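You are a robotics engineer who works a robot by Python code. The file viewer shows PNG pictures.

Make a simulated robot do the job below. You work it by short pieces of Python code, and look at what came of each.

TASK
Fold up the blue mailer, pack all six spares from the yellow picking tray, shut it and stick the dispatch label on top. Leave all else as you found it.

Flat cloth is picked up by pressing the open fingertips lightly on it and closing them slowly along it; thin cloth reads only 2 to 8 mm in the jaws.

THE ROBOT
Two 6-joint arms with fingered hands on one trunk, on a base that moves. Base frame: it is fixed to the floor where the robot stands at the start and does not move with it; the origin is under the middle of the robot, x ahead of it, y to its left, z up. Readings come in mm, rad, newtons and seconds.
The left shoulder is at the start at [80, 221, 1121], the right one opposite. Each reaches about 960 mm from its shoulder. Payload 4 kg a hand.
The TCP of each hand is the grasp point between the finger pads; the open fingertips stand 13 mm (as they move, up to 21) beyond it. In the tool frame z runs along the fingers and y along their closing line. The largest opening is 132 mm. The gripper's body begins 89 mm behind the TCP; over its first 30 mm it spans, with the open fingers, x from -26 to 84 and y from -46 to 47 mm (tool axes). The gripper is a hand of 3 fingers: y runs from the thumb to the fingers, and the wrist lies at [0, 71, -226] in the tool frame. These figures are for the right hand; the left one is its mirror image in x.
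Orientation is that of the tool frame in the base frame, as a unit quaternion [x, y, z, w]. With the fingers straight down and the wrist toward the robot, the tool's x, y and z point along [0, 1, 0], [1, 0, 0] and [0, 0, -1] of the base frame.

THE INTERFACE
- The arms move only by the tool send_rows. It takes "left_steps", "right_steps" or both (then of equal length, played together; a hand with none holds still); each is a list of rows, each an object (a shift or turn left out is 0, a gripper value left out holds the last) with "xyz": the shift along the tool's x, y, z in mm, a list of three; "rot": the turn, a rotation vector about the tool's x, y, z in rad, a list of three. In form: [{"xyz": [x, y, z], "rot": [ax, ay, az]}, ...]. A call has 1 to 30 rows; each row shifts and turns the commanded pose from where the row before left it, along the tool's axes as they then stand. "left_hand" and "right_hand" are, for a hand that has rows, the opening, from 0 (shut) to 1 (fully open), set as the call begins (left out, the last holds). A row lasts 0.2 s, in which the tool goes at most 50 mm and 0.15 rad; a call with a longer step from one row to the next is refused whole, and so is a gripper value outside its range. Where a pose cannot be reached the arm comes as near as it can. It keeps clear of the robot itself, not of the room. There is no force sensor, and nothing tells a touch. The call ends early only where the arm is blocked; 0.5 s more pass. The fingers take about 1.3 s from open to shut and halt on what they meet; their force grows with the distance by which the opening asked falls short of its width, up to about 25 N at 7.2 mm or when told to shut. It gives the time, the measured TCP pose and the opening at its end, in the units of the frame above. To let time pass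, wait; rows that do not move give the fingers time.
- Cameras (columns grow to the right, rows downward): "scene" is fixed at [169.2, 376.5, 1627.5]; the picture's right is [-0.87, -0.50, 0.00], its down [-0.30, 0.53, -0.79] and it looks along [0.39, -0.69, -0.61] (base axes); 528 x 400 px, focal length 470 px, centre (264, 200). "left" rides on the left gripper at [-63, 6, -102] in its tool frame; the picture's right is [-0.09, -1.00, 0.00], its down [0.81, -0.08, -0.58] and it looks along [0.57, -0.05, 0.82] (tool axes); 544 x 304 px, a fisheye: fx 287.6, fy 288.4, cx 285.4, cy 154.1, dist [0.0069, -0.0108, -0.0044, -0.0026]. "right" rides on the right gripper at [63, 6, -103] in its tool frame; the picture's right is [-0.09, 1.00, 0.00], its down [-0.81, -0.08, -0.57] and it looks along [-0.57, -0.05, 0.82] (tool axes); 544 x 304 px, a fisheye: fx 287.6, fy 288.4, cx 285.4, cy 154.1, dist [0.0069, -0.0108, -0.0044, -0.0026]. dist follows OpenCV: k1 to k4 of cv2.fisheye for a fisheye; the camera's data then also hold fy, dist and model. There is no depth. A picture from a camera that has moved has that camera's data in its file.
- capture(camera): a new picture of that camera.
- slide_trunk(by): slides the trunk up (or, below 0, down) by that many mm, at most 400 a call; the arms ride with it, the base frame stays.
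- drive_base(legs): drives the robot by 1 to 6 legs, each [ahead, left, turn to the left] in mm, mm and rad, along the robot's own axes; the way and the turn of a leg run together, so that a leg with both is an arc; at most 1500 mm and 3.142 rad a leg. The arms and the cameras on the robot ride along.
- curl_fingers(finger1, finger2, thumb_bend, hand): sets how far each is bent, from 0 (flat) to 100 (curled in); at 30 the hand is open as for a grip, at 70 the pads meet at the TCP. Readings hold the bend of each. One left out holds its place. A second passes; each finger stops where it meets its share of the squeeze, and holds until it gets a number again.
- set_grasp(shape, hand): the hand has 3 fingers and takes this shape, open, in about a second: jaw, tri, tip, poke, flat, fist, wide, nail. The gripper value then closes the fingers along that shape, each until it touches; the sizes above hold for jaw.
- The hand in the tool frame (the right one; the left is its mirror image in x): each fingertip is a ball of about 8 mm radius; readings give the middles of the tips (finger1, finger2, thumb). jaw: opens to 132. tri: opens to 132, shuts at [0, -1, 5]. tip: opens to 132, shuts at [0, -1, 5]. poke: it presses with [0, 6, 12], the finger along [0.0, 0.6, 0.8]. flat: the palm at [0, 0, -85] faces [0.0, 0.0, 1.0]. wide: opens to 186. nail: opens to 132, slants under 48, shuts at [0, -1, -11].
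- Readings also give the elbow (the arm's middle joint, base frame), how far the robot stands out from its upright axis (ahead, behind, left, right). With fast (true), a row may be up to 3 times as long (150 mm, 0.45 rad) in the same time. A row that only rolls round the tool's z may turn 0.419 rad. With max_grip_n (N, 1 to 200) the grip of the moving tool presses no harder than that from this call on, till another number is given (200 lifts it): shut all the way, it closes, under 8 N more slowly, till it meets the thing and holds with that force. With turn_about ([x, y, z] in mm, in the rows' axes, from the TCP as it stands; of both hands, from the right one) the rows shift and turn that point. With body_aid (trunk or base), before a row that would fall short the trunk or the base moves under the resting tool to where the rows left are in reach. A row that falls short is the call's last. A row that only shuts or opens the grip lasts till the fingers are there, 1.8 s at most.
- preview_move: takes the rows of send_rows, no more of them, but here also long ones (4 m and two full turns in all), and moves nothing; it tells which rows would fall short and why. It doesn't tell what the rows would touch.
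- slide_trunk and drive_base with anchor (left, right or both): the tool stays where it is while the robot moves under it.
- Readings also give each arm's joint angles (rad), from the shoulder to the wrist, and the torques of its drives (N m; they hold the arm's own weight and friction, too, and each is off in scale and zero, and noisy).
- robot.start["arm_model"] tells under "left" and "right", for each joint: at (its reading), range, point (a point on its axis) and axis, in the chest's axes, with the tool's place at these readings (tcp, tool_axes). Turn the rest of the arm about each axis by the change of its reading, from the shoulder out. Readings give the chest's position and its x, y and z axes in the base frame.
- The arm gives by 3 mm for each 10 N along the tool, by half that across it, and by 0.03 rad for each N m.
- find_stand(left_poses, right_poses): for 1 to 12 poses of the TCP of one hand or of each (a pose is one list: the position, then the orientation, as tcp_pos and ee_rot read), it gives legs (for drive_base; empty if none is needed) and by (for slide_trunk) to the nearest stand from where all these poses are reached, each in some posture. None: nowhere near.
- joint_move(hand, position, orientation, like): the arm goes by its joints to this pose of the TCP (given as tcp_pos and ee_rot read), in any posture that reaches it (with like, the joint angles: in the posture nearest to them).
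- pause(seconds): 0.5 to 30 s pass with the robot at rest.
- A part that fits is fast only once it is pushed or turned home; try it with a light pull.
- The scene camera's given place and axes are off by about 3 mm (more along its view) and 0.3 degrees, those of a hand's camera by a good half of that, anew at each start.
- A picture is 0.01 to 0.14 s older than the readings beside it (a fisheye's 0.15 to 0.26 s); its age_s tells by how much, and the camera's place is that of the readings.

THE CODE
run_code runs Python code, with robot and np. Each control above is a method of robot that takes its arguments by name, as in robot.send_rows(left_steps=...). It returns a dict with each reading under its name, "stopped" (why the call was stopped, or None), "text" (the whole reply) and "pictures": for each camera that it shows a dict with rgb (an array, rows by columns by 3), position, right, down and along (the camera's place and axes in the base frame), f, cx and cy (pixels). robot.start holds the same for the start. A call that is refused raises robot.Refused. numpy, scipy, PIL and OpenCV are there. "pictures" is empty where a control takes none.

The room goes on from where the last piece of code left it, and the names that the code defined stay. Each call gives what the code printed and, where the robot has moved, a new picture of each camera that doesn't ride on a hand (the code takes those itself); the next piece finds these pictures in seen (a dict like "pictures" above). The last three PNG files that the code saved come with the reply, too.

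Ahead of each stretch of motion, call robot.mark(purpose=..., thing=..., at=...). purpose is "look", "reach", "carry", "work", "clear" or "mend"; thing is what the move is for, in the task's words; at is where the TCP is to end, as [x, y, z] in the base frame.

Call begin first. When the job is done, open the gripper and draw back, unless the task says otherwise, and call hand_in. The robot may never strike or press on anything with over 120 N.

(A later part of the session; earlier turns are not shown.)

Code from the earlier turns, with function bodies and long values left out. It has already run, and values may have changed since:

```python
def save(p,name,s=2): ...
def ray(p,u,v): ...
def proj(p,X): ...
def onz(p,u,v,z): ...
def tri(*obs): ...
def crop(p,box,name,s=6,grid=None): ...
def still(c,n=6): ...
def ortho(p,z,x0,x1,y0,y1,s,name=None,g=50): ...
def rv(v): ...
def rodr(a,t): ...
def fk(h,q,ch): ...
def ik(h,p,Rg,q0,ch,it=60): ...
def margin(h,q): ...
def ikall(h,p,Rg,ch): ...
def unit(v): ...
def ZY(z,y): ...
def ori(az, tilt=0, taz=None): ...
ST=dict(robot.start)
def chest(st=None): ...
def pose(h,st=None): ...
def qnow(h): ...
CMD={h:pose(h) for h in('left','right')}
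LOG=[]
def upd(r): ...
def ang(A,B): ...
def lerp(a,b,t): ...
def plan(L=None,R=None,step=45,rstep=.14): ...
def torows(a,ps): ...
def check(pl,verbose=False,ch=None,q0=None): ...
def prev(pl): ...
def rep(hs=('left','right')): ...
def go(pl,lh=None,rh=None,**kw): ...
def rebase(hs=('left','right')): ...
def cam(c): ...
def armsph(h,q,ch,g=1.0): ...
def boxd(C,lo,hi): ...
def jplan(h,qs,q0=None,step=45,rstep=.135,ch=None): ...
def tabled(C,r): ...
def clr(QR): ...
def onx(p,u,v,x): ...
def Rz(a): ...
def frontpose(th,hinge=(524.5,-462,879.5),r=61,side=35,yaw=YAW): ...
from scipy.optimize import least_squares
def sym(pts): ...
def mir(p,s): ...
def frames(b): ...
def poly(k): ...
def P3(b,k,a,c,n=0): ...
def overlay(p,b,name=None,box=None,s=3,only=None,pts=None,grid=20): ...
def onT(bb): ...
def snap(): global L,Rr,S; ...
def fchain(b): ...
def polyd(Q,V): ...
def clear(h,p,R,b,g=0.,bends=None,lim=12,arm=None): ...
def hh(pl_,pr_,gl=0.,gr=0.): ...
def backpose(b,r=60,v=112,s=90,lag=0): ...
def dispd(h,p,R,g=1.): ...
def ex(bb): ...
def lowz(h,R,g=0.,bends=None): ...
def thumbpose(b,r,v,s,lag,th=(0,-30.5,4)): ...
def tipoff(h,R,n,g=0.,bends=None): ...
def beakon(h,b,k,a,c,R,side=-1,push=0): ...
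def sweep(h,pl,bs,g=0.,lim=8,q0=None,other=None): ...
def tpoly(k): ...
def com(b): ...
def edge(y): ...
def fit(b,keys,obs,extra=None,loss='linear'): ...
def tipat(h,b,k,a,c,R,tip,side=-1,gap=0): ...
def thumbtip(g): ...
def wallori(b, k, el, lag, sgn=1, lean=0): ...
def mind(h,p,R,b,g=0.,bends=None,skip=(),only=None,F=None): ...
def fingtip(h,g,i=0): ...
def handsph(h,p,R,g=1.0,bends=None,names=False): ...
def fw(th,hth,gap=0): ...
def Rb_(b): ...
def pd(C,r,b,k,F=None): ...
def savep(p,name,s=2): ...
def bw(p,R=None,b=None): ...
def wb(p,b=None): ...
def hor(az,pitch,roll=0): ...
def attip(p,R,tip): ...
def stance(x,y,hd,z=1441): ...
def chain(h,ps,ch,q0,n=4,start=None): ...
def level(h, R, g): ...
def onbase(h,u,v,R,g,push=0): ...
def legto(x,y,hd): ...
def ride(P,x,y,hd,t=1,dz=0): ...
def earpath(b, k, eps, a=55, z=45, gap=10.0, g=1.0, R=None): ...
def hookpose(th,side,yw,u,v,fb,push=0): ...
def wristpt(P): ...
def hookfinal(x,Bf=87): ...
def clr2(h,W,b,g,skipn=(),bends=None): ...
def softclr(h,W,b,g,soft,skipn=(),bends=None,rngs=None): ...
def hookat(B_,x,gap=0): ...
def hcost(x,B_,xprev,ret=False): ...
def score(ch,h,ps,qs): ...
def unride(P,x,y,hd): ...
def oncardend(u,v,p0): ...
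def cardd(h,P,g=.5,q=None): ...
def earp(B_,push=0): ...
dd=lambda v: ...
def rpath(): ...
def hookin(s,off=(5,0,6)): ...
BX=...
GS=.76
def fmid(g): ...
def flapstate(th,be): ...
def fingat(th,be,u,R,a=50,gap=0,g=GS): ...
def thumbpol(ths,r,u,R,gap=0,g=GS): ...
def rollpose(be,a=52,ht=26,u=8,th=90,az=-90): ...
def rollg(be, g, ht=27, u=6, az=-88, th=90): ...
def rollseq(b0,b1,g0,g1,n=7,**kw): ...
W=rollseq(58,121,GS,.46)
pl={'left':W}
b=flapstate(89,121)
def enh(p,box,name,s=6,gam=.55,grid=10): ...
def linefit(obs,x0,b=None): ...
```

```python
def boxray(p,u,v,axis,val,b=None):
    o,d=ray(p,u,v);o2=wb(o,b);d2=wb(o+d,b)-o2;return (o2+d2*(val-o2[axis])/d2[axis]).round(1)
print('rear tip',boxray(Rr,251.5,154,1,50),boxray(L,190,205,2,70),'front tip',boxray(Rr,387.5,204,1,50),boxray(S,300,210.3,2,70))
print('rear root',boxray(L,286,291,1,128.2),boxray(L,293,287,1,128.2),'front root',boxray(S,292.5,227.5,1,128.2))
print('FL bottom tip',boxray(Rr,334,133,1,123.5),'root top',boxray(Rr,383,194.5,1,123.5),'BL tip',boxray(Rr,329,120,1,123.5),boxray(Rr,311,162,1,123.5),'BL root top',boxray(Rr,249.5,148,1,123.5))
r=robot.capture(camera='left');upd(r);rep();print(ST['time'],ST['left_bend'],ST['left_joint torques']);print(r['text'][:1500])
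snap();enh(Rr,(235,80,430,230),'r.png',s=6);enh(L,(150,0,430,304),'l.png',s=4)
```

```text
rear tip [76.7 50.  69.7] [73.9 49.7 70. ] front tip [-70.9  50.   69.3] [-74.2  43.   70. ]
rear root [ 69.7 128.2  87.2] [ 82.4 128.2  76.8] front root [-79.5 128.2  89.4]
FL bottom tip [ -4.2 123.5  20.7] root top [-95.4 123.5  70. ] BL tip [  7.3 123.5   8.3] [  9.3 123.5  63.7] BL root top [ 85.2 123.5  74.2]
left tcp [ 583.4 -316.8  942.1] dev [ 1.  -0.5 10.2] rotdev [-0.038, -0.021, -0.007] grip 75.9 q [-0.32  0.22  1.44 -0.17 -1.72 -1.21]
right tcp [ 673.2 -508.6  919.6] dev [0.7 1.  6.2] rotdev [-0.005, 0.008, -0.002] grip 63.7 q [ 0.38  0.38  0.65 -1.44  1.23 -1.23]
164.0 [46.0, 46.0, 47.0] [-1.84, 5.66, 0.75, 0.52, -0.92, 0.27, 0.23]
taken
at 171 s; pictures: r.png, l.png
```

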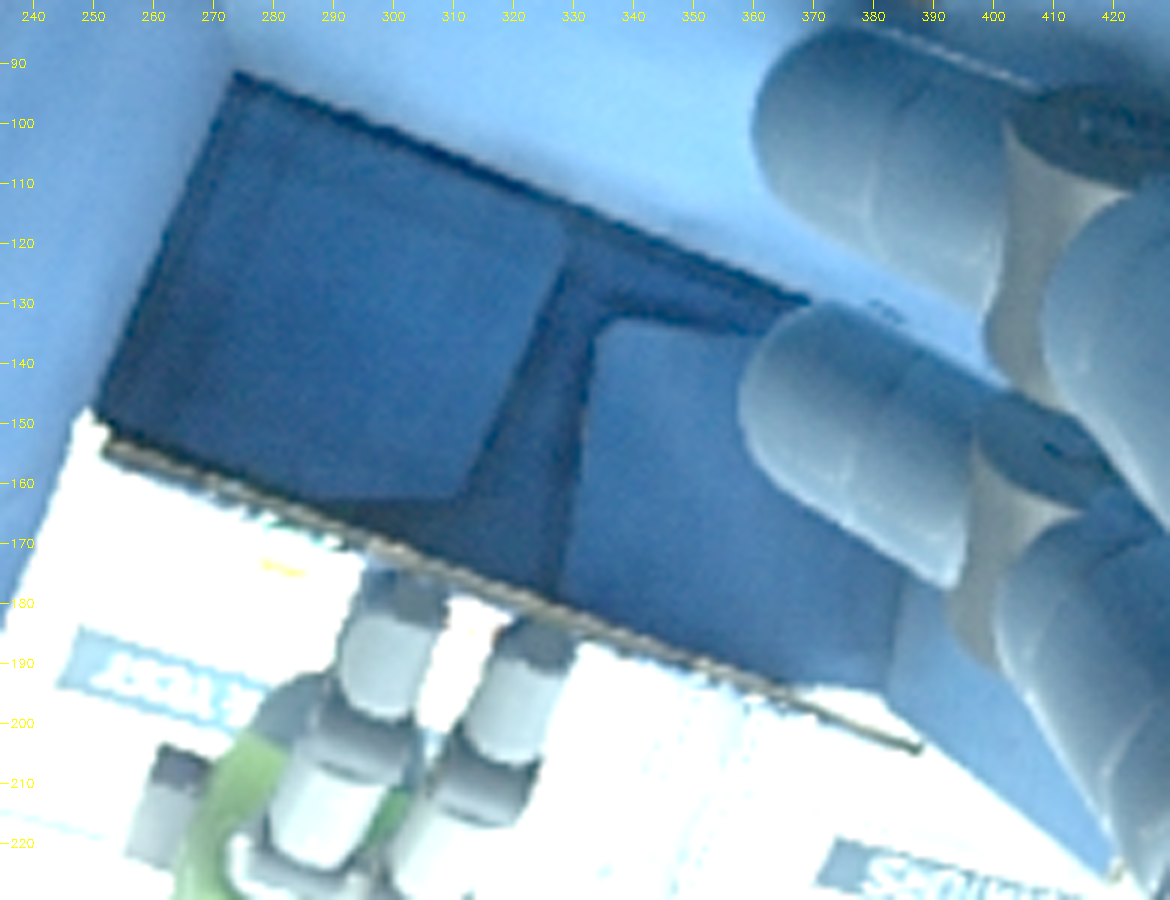

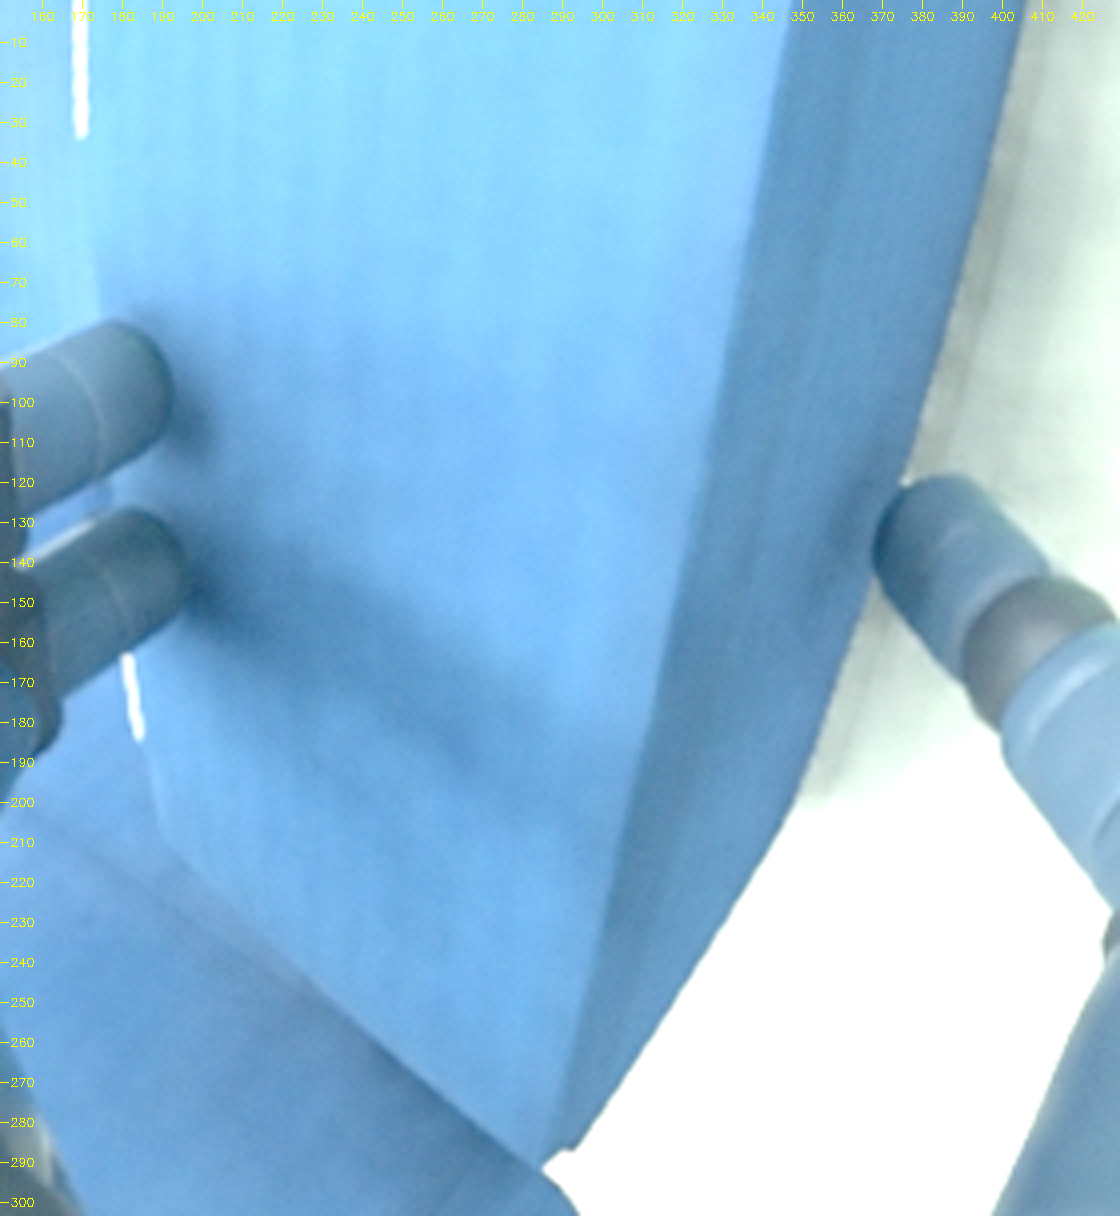

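```python
for uv in[(383,194.5),(375,194),(367,193.3),(343,187),(328,176),(328.5,180),(334,133),(360,135.5)]:print('FL',uv,boxray(Rr,*uv,1,123.3))
for uv in[(249.5,148),(288,162.5),(311,162),(329,120),(274,91),(275,97)]:print('BL',uv,boxray(Rr,*uv,1,123.3))
for uv in[(302,232.5),(293,231),(294,256.5)]:print('S',uv,boxray(S,*uv,1,125))
for uv in[(347,0),(362,0),(305,215),(316,215)]:print('L',uv,boxray(L,*uv,1,128.2))
g=L['rgb'].astype(float).sum(2)
for row in(10,60,180):print(row,g[row-8:row+8].mean(0)[300:400:3].round().astype(int).tolist())
```

```text
FL (383, 194.5) [-95.3 123.3  70.1]
FL (375, 194) [-84.4 123.3  73.1]
FL (367, 193.3) [-73.6 123.3  75.8]
FL (343, 187) [-40.4 123.3  78.9]
FL (328, 176) [-17.  123.3  72.5]
FL (328.5, 180) [-19.5 123.3  77. ]
FL (334, 133) [ -4.2 123.3  20.8]
FL (360, 135.5) [-36.1 123.3  11.6]
BL (249.5, 148) [ 85.2 123.3  74.3]
BL (288, 162.5) [ 35.3 123.3  74.3]
BL (311, 162) [  9.3 123.3  63.8]
BL (329, 120) [  7.3 123.3   8.4]
BL (274, 91) [ 81.8 123.3  -0.1]
BL (275, 97) [ 78.  123.3   6.2]
S (302, 232.5) [-100.1  125.    78.3]
S (293, 231) [-80.2 125.   77. ]
S (294, 256.5) [-85.4 125.    2.5]
L (347, 0) [-53.6 128.2  89.6]
L (362, 0) [-53.6 128.2  77.8]
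L (305, 215) [ 12.6 128.2  87.7]
L (316, 215) [ 26.  128.2  73.4]
10 [252, 248, 250, 252, 257, 262, 265, 262, 256, 250, 246, 241, 236, 232, 227, 201, 148, 136, 137, 135, 132, 131, 134, 142, 141, 144, 143, 144, 144, 145, 144, 143, 138, 132]
60 [234, 236, 241, 245, 244, 239, 234, 227, 225, 224, 220, 213, 183, 144, 136, 137, 134, 130, 128, 134, 138, 138, 139, 139, 139, 139, 136, 134, 129, 125, 116, 140, 152, 154]
180 [186, 184, 183, 178, 149, 115, 110, 107, 108, 110, 118, 120, 126, 127, 131, 132, 132, 128, 138, 196, 226, 231, 250, 265, 270, 278, 284, 291, 306, 312, 317, 254, 215, 172]
at 171 s; pictures: none, as the robot has not moved
```

```python
TT=np.array([6,136.6,31.])
def aboutthumb(R,g,T=TT): return bw(*attip(T,R,thumbtip(g)))
def Ryz(y,z):
    y=unit(y);z=np.array(z,float);z=unit(z-y*(z@y));return np.stack([np.cross(y,z),y,z],1)
bj=dict(BX,B=87.6,F=76.5,FL=90,BL=90,OL=90,SL=5,IL=52)
RF=Ryz(np.array([-91.5,103,60])-TT,[.15,-.8,-.5])
R1=hor(-88,22)
Rm=Ryz([-.72,-.17,.68],[0,-1,-.3])
q=qnow('left')
for R in [R1,lerp((TT,R1),(TT,Rm),.33)[1],lerp((TT,R1),(TT,Rm),.66)[1],Rm,lerp((TT,Rm),(TT,RF),.5)[1],RF]:
    P=aboutthumb(R,1.);q,e=ik('left',*P,q,chest());print(wb(P[0]+P[1]@np.array(fmid(1.))).round(),q,round(e),clear('left',*P,bj,1.,lim=20,arm=q),round(dispd('left',*P,1.)))
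P=aboutthumb(RF,1.)
for fb in(46,50,54,56,58):
    c=fchain(fb)[2];print(fb,[wb(P[0]+P[1]@np.array([x,c[0],c[1]])).round(1) for x in(-12,12)],clear('left',*P,dict(bj,F=90),bends=[fb,fb,30],lim=8))
```

```text
[  8.  81. 168.] [-0.01  0.15  1.42  0.49 -1.53 -1.5 ] 0 ['FL:thtip 10o', 'BL:thtip 3o', 'OL:thtip 0o'] 128
[-31.  88. 166.] [ 0.01  0.05  1.51  0.54 -1.36 -1.74] 0 ['FL:thtip 10o', 'BL:thtip 3o', 'OL:thtip 0o'] 123
[-68.  98. 153.] [ 0.04 -0.03  1.53  0.65 -1.19 -2.03] 0 ['FL:thtip 10o', 'BL:thtip 3o', 'OL:thtip 0o'] 116
[-100.  112.  131.] [ 0.09 -0.08  1.5   0.85 -1.05 -2.41] 0 ['FL:thtip 10o', 'BL:thtip 3o', 'OL:thtip 0o'] 108
[-117.   99.  103.] [ 0.01 -0.17  1.6   0.77 -0.85 -2.5 ] 0 ['F:f1d 20o', 'FL:thtip 10o', 'BL:thtip 3o', 'OL:thtip 0o'] 135
[-129.   90.   71.] [-0.08 -0.24  1.65  0.69 -0.61 -2.59] 0 ['F:f2d 14o', 'FL:thtip 10o', 'BL:thtip 3o', 'OL:thtip 0o'] 158
46 [array([-108.8,  103.9,   54. ]), array([-99.4,  93.4,  73.5])] ['F:f2tip 8o', 'FL:thtip 6o', 'BL:thtip 3o', 'OL:thtip 0o']
50 [array([-103.1,  105.8,   52.3]), array([-93.7,  95.4,  71.8])] ['F:f2tip 2o', 'FL:thtip 6o', 'BL:thtip 3o', 'OL:thtip 0o']
54 [array([-97.3, 107.8,  50.6]), array([-87.9,  97.4,  70.1])] ['F:f2tip -4o', 'FL:thtip 6o', 'BL:thtip 3o', 'OL:thtip 0o']
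56 [array([-94.4, 108.8,  49.7]), array([-85. ,  98.4,  69.2])] ['F:f2tip -6o', 'FL:thtip 6o', 'BL:thtip 3o', 'OL:thtip 0o']
58 [array([-91.5, 109.8,  48.9]), array([-82.1,  99.4,  68.4])] ['F:f2tip -9i', 'FL:thtip 6o', 'BL:thtip 3o', 'OL:thtip 0o']
at 171 s; pictures: none, as the robot has not moved
```

```python
RF=Ryz(np.array([-91.5,103,52])-TT,[.15,-.8,-.5])
R0=frames(BX)['base'][1].T@CMD['left'][1]
W=[aboutthumb(lerp((TT,R0),(TT,R1),(i+1)/7)[1],.5+.5*(i+1)/7) for i in range(7)]
robot.mark(purpose='mend',thing='front wall of the blue mailer',at=aboutthumb(RF,1.)[0].round().tolist())
go({'left':W},lh=1.)
snap();overlay(Rr,bj,'r0.png',box=(220,60,440,260),s=4);enh(L,(100,0,500,304),'l0.png',s=2)
print(wb(pose('left')[0]+pose('left')[1]@np.array(ST['left_fingertips'][2])))
print('FL tip',boxray(Rr,334,133,1,123.3))
```

```text
left tcp [ 579.2 -306.2  984.1] dev [-1.1  1.6 -0.2] rotdev [0.001, -0.0, -0.002] grip 130.9 q [-0.01  0.13  1.45  0.48 -1.54 -1.5 ]
[  5.69 141.36  28.46]
FL tip [ -2.9 123.3  20.8]
at 174 s; pictures: scene, r0.png, l0.png
```

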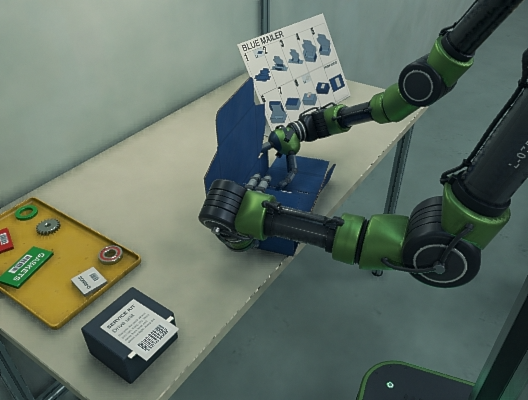

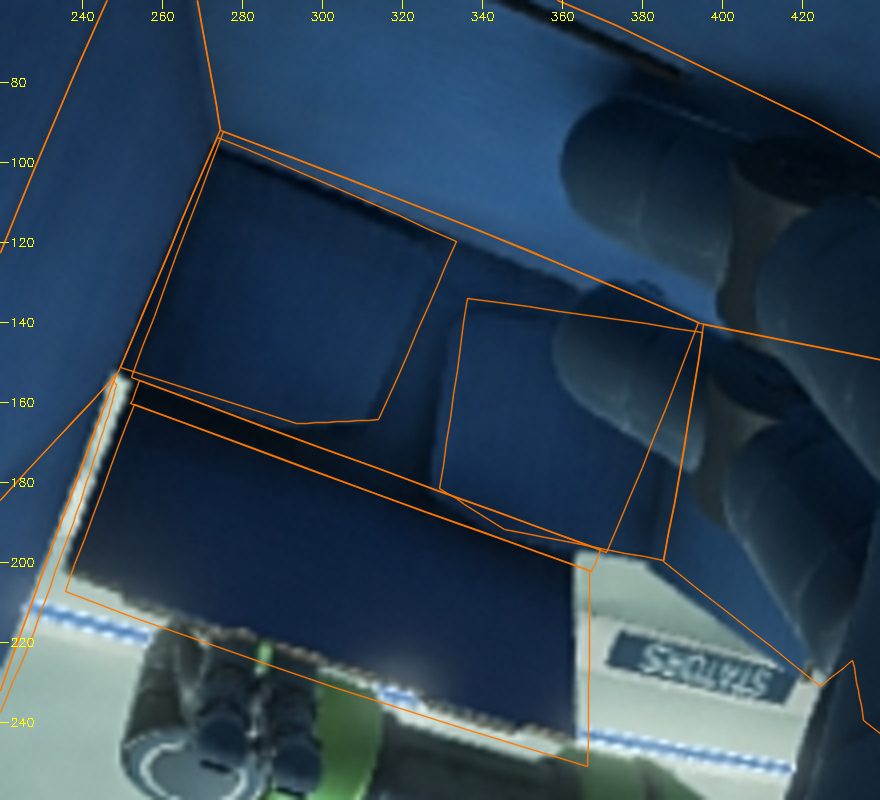

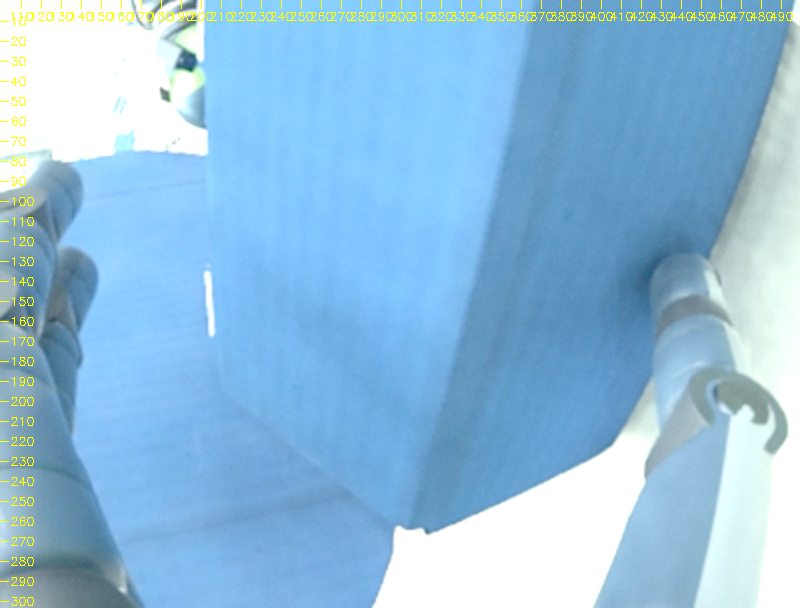

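```python
TT=np.array([6,134.,31.]);bj['IL']=60
Rs=[lerp((TT,R1),(TT,Rm),t)[1] for t in(.17,.33,.5,.67,.84,1)]+[lerp((TT,Rm),(TT,RF),t)[1] for t in(.25,.5,.75,1)]
pl=plan(L=[aboutthumb(R,1.,TT) for R in Rs],step=45,rstep=.148);check(pl)
go(pl);rep(['right'])
print([wb(pose('left')[0]+pose('left')[1]@np.array(t)).round(1) for t in ST['left_fingertips']])
snap();overlay(S,bj,'s.png',box=(150,100,370,330),s=4);overlay(Rr,bj,'r.png',box=(220,60,440,260),s=4);overlay(L,bj,'l.png',s=2)
```

```text
left rows 10 margin 0.34 err 0.0 jump 0.19 |q6|min 0.53 elbow zmin 1160 q [-0.1  -0.27  1.65  0.72 -0.53 -2.66]
left tcp [ 511.7 -318.8  931.1] dev [ 0.4  1.9 -0.1] rotdev [-0.003, 0.001, 0.008] grip 130.9 q [-0.1  -0.28  1.66  0.71 -0.52 -2.65]
right tcp [ 675.  -509.7  920.1] dev [ 2.5 -0.1  6.7] rotdev [-0.004, 0.009, -0.001] grip 63.5 q [ 0.38  0.38  0.65 -1.45  1.24 -1.22]
[array([-134.1,   92.9,   50. ]), array([-125.6,   82.2,   70.5]), array([  7.4, 136.9,  30.7])]
at 176 s; pictures: scene, s.png, r.png, l.png
```

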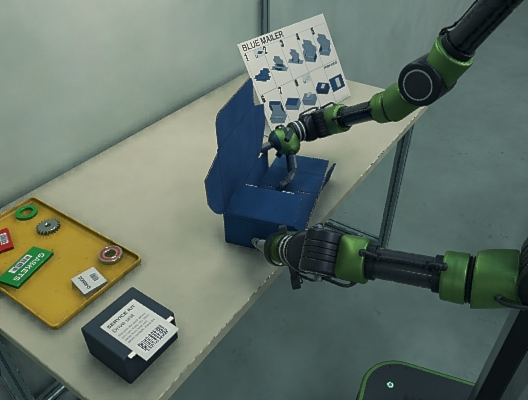

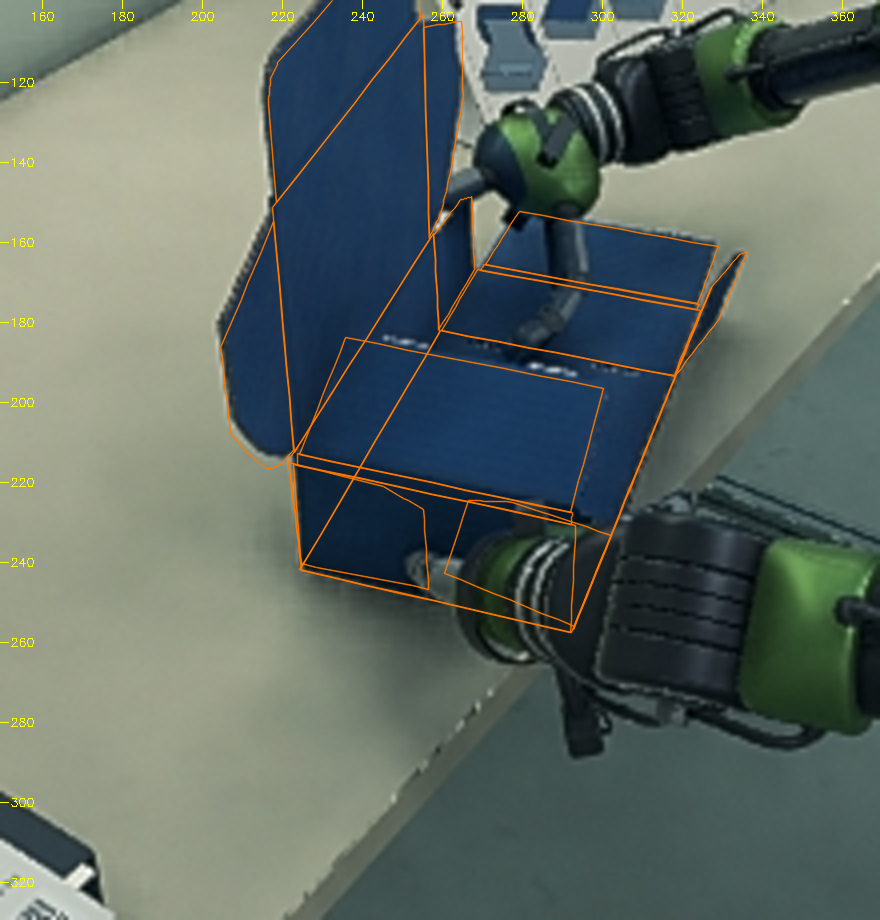

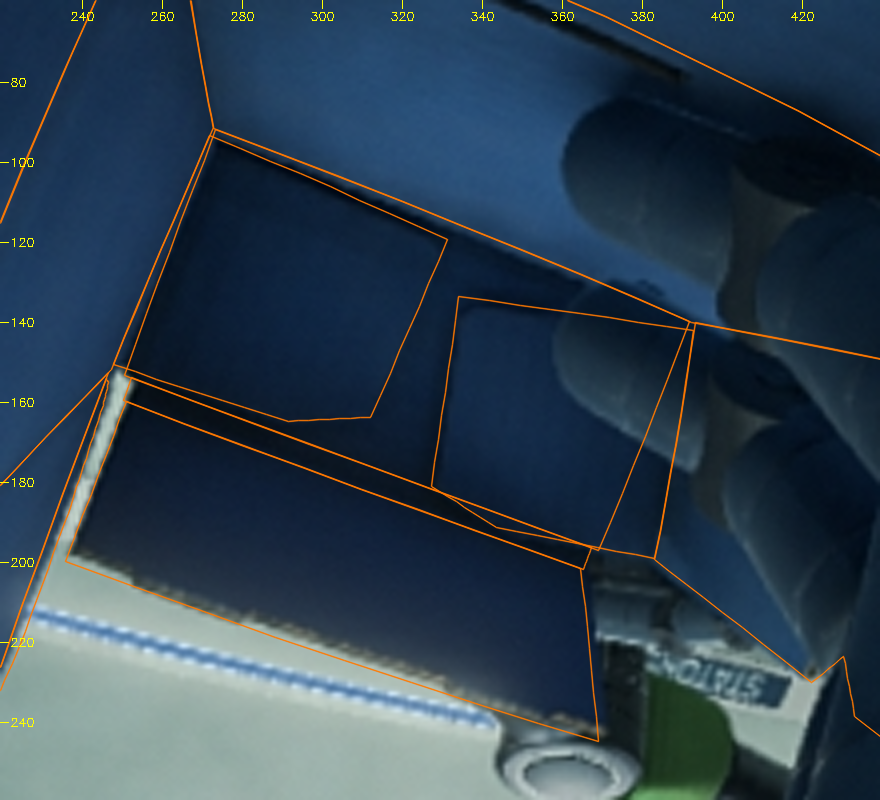

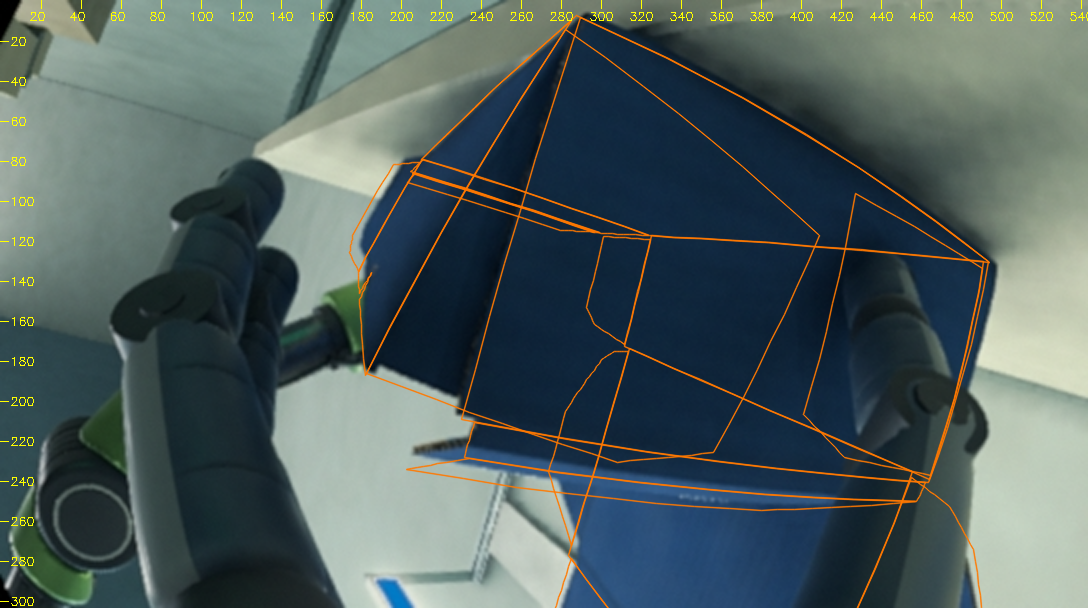

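```python
upd(robot.curl_fingers(finger1=53,finger2=53,hand='left'));upd(robot.pause(seconds=.6));rep()
print(ST['left_bend'],[wb(pose('left')[0]+pose('left')[1]@np.array(t)).round(1) for t in ST['left_fingertips']])
bj['F']=90
snap();overlay(S,bj,'s.png',box=(150,100,370,330),s=4);overlay(Rr,bj,'r.png',box=(220,60,440,260),s=4);overlay(L,bj,'l.png',s=2)
```

```text
left tcp [ 511.4 -319.2  930.7] dev [ 0.1  1.5 -0.5] rotdev [-0.002, -0.0, 0.008] grip 97.0 q [-0.1  -0.28  1.66  0.71 -0.52 -2.65]
right tcp [ 673.6 -510.3  920. ] dev [ 1.1 -0.7  6.6] rotdev [-0.004, 0.009, -0.001] grip 63.8 q [ 0.38  0.38  0.65 -1.45  1.24 -1.22]
[53.0, 55.0, 29.0] [array([-99.6, 105.9,  42.1]), array([-89.3,  96.1,  62.6]), array([  7.1, 136.6,  30.5])]
at 179 s; pictures: scene, s.png, r.png, l.png
```

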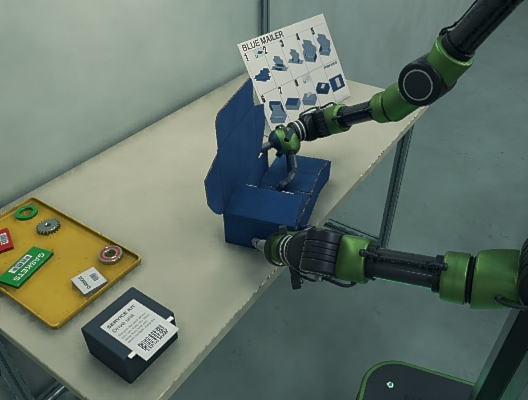

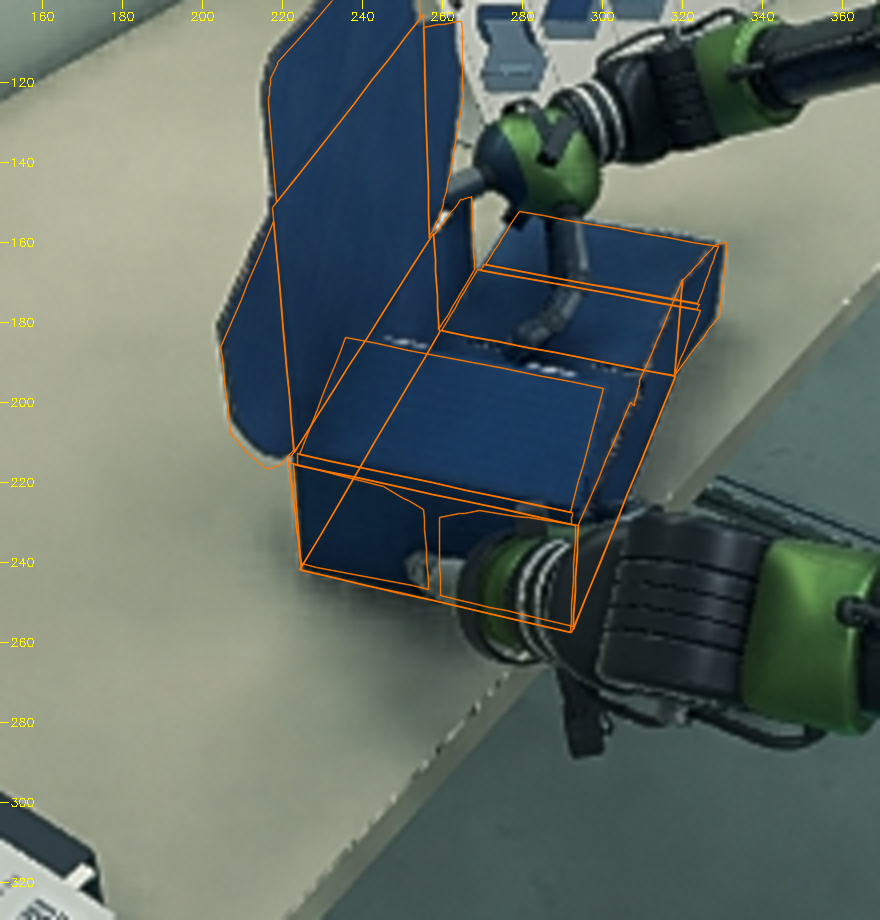

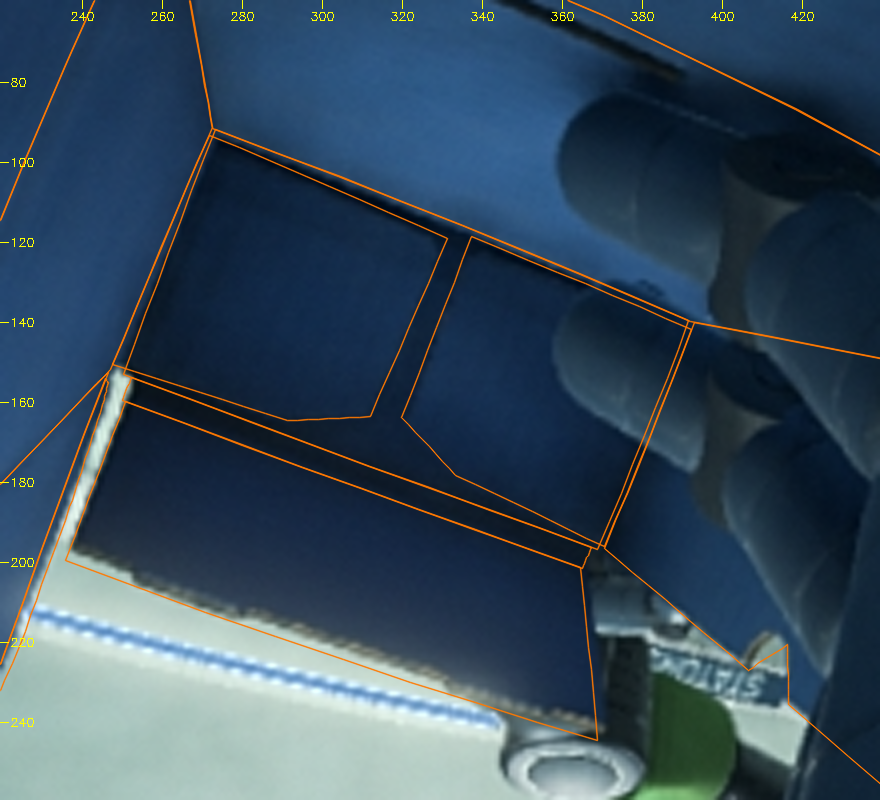

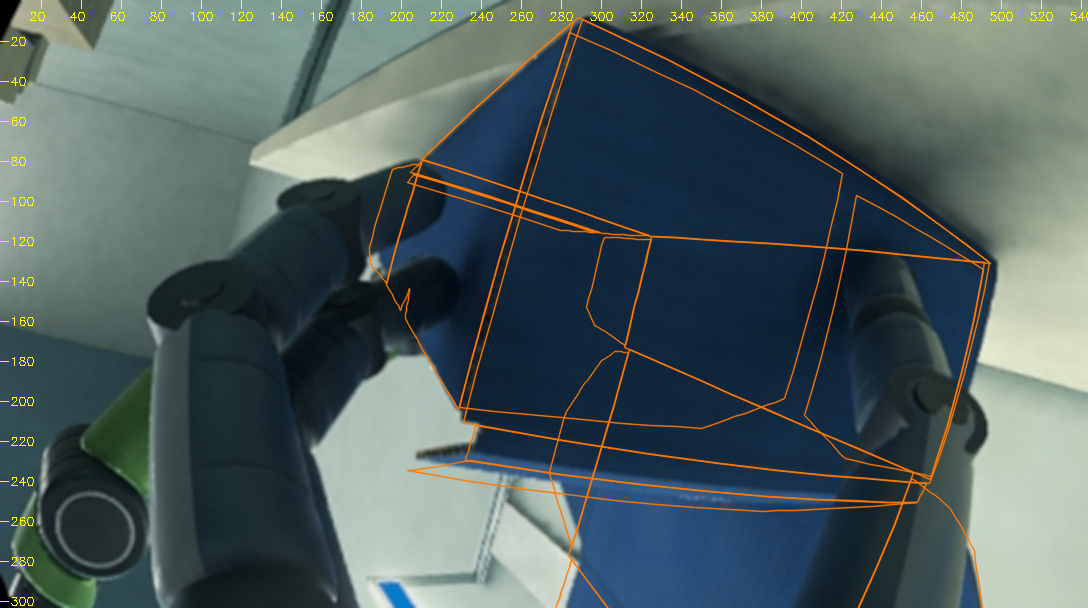

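```python
R1b=hor(-88,33)
Rs=[RF]+[lerp((TT,RF),(TT,Rm),t)[1] for t in(.25,.5,.75,1)]+[lerp((TT,Rm),(TT,R1b),t)[1] for t in(.17,.33,.5,.67,.84,1)]
W=[aboutthumb(R,1.,TT) for R in Rs];pl=plan(L=W,rstep=.148);check(pl)
for i,P in enumerate(pl['left']):
    fb=max(30,54-24*(i+.5)*.2/1.3);print(i,clear('left',*P,bj,bends=[fb,fb,30],lim=6))
robot.mark(purpose='work',thing='left side wall of the blue mailer',at=rollpose(180)[0][0].round().tolist())
go(pl,lh=1.)
snap();overlay(Rr,bj,'r.png',box=(220,60,440,260),s=4);enh(Rr,(235,80,430,230),'r2.png',s=5)
```

```text
left rows 15 margin 0.35 err 0.1 jump 0.20 |q6|min 0.52 elbow zmin 1160 q [-0.12  0.16  1.49  0.29 -1.59 -1.37]
0 ['F:f2tip 2o', 'FL:thtip 4o', 'BL:thtip 0o', 'OL:thtip -2o']
1 ['F:f2tip 2o', 'FL:thtip 4o', 'BL:thtip 0o', 'OL:thtip -2o']
2 ['FL:thtip 4o', 'BL:thtip 0o', 'OL:thtip -2o']
3 ['FL:thtip 4o', 'BL:thtip 0o', 'OL:thtip -2o']
4 ['FL:thtip 4o', 'BL:thtip 0o', 'OL:thtip -2o']
5 ['FL:thtip 4o', 'BL:thtip 0o', 'OL:thtip -2o']
6 ['FL:thtip 4o', 'BL:thtip 0o', 'OL:thtip -2o']
7 ['FL:thtip 4o', 'BL:thtip 0o', 'OL:thtip -2o']
8 ['FL:thtip 4o', 'BL:thtip 0o', 'OL:thtip -2o']
9 ['FL:thtip 4o', 'BL:thtip 0o', 'OL:thtip -2o']
10 ['FL:thtip 4o', 'BL:thtip 0o', 'OL:thtip -2o']
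11 ['FL:thtip 4o', 'BL:thtip 0o', 'OL:thtip -2o']
12 ['FL:thtip 4o', 'BL:thtip 0o', 'OL:thtip -2o']
13 ['FL:thtip 4o', 'BL:thtip 0o', 'OL:thtip -2o']
14 ['FL:thtip 4o', 'BL:thtip 0o', 'OL:thtip -2o']
left tcp [ 581.6 -321.6  979.2] dev [-2.3  1.4  0.6] rotdev [0.002, -0.004, -0.002] grip 131.8 q [-0.12  0.14  1.52  0.29 -1.6  -1.36]
at 183 s; pictures: scene, r.png, r2.png
```

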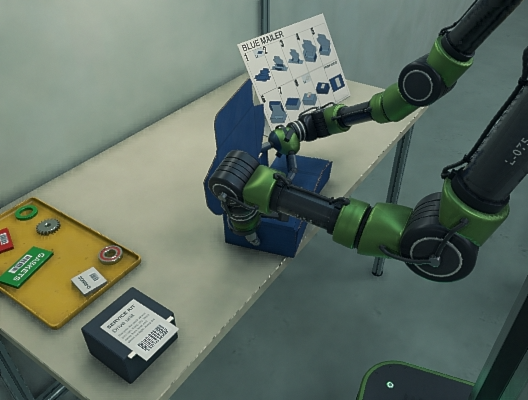

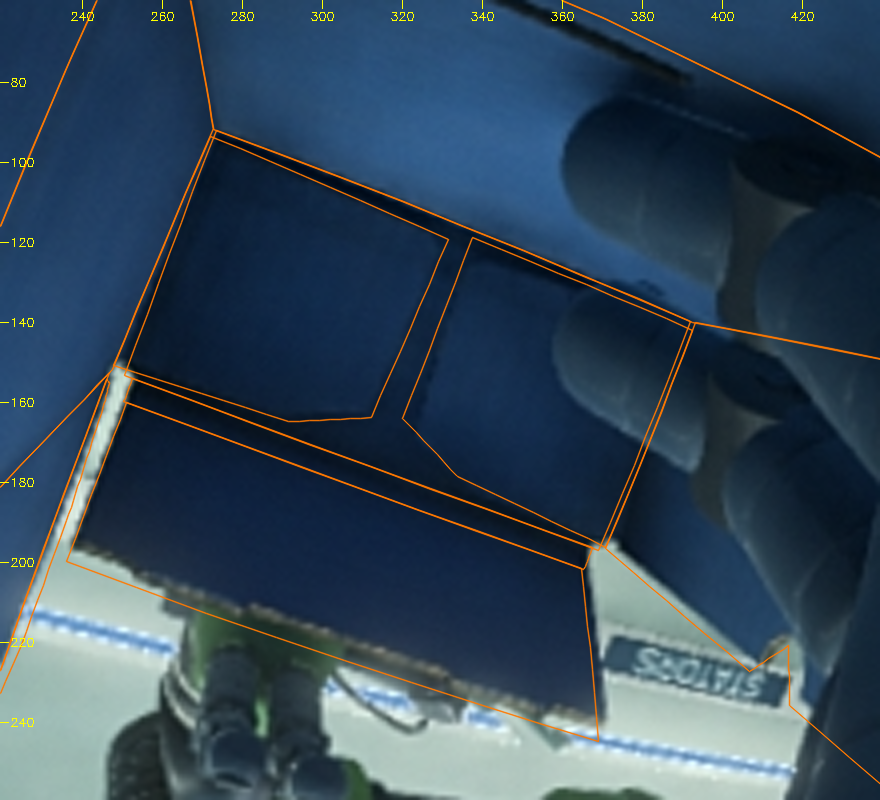

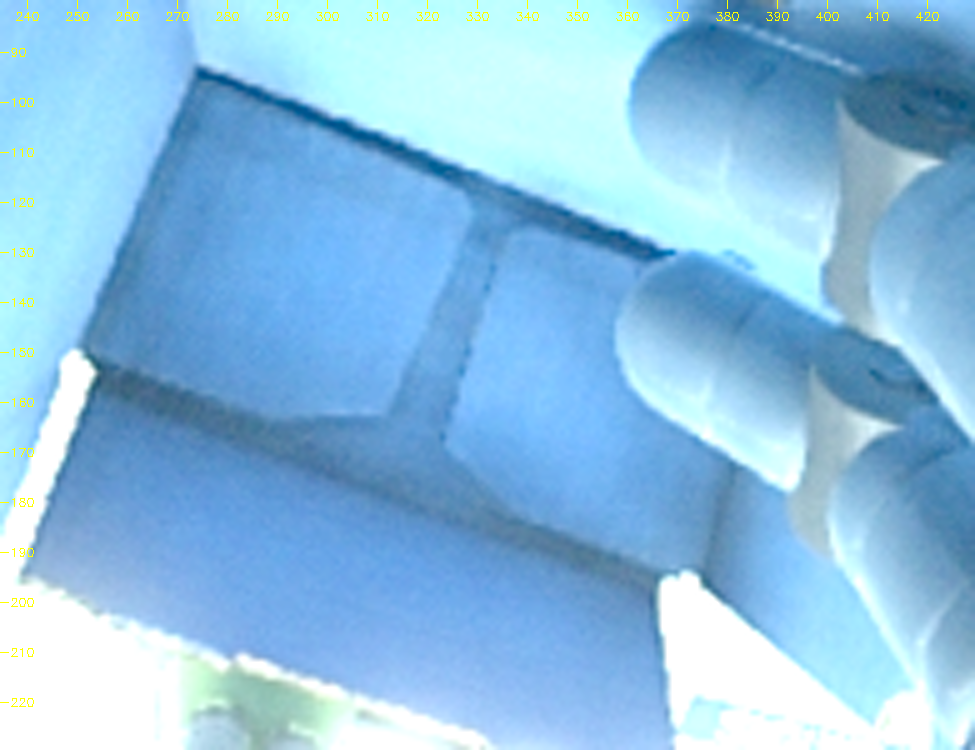

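```python
BX['F']=85
def flapstate(th,be):
    sl=max(be-95,min(be*.15,15)) if be<180 else 90
    sl=min(90,max(sl,be-92));return dict(BX,B=87.6,OL=th,SL=sl,IL=be-sl,FL=90,BL=90)
Pe,a,pi=rollg(112,.52,ht=30);print(a,pi)
Re=frames(BX)['base'][1].T@Pe[1];Te=np.array([6,135.,30.])
W=[aboutthumb(lerp((TT,R1b),(TT,Re),(i+1)/7)[1],1-.48*(i+1)/7,TT+(Te-TT)*(i+1)/7) for i in range(7)]
print([wb(P[0]+P[1]@np.array(fmid(1-.48*(i+1)/7))).round().tolist() for i,P in enumerate(W)])
go({'left':W},lh=.52);rep(['right']);print(ST['left_joint torques'],ST['left_bend'])
snap();b=flapstate(90,112);overlay(Rr,b,'r.png',box=(220,60,440,260),s=4);enh(L,(150,0,430,304),'l.png',s=3)
```

```text
63.0 60.30991427709098
[[9.0, 51.0, 142.0], [9.0, 50.0, 129.0], [9.0, 50.0, 116.0], [9.0, 51.0, 104.0], [9.0, 54.0, 92.0], [9.0, 58.0, 81.0], [9.0, 62.0, 72.0]]
left tcp [ 582.1 -319.6  938.8] dev [-1.1  0.3  0.9] rotdev [-0.001, -0.005, -0.001] grip 79.3 q [-0.33  0.22  1.44 -0.17 -1.72 -1.19]
right tcp [ 673.7 -510.3  919.8] dev [ 1.2 -0.7  6.4] rotdev [-0.006, 0.011, -0.002] grip 63.5 q [ 0.38  0.37  0.66 -1.45  1.24 -1.22]
[-1.31, 14.47, 0.55, 8.3, 0.83, 0.33, -0.06] [54.0, 54.0, 38.0]
at 185 s; pictures: scene, r.png, l.png
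```

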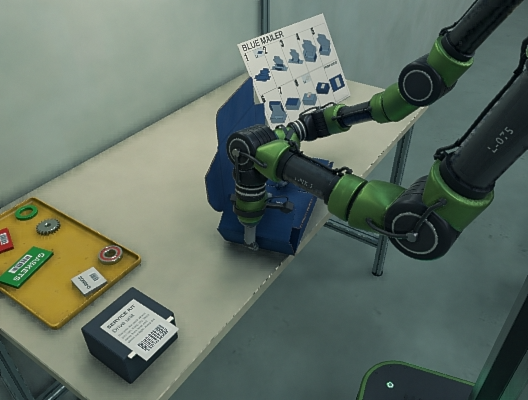

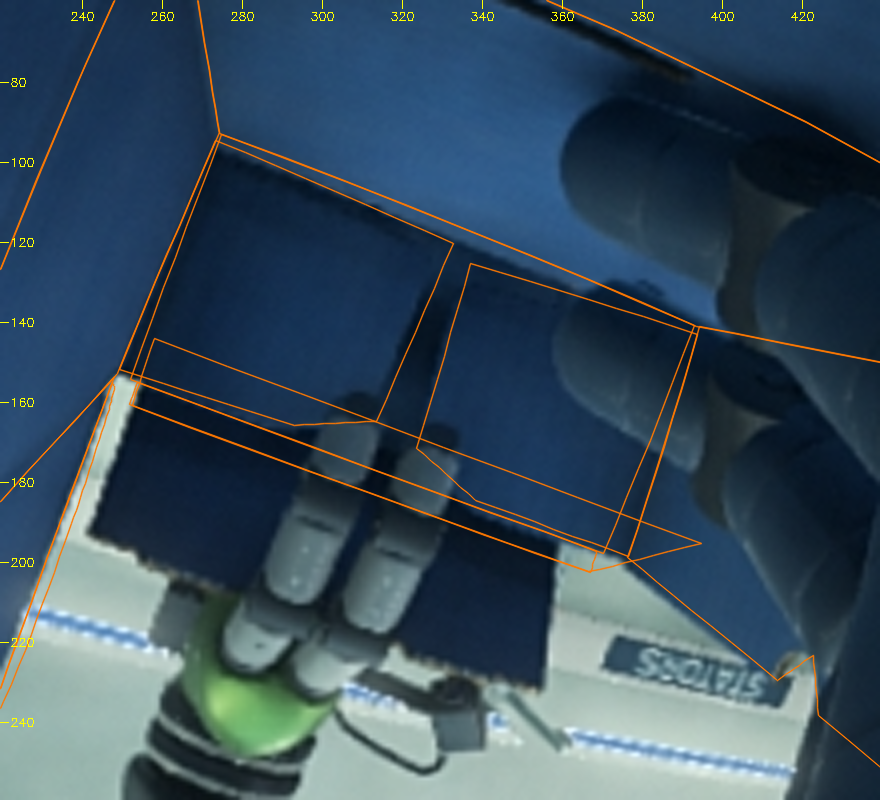

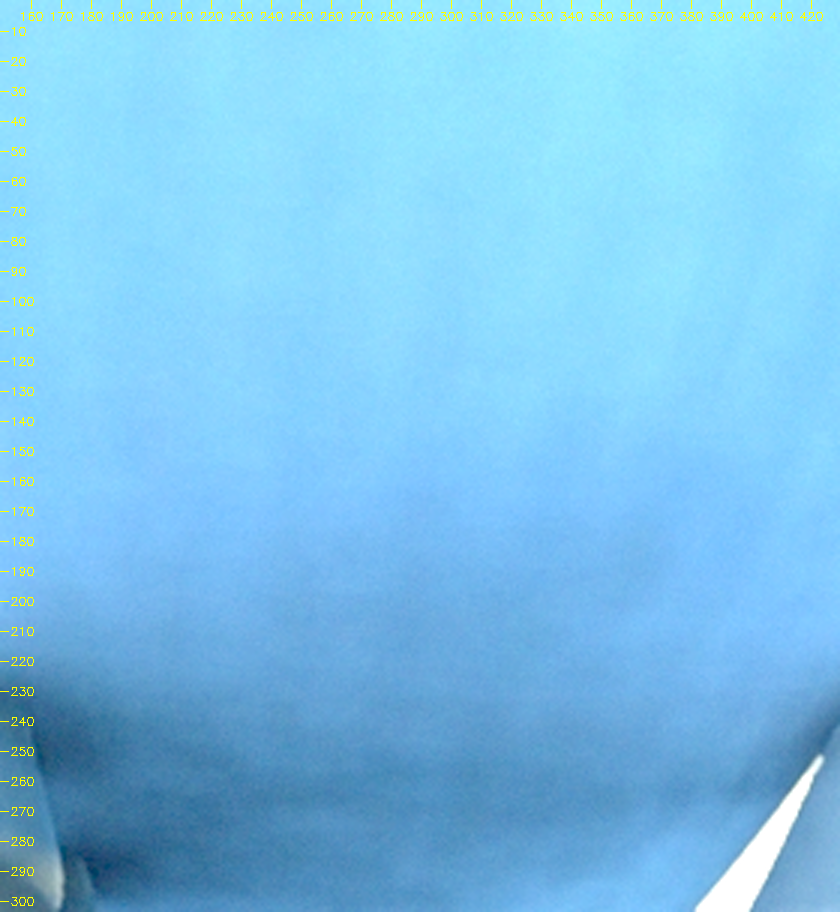

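```python
upd(robot.pause(seconds=.5));rep();print(ST['left_bend'],ST['left_fingertips'],[wb(pose('left')[0]+pose('left')[1]@np.array(t)).round(1) for t in ST['left_fingertips']])
snap();enh(S,(195,170,325,275),'s.png',s=8);enh(Rr,(230,80,430,250),'r.png',s=5);savep(L,'l.png')
```

```text
left tcp [ 582.1 -320.   938.8] dev [-1.1 -0.1  0.9] rotdev [0.001, -0.002, -0.001] grip 70.5 q [-0.33  0.22  1.44 -0.17 -1.72 -1.19]
right tcp [ 675.4 -510.9  919.1] dev [ 2.9 -1.3  5.7] rotdev [-0.004, 0.009, -0.001] grip 63.5 q [ 0.38  0.37  0.66 -1.45  1.24 -1.22]
[55.0, 56.0, 42.0] [[-12.5, 32.5, 4.5], [11.4, 31.5, 4.6], [0.0, -55.8, 3.7]] [array([-5.4, 70.3, 68.1]), array([18.5, 71.9, 67.6]), array([  4.6, 147.8,  25.2])]
at 186 s; pictures: scene, s.png, r.png, l.png
```

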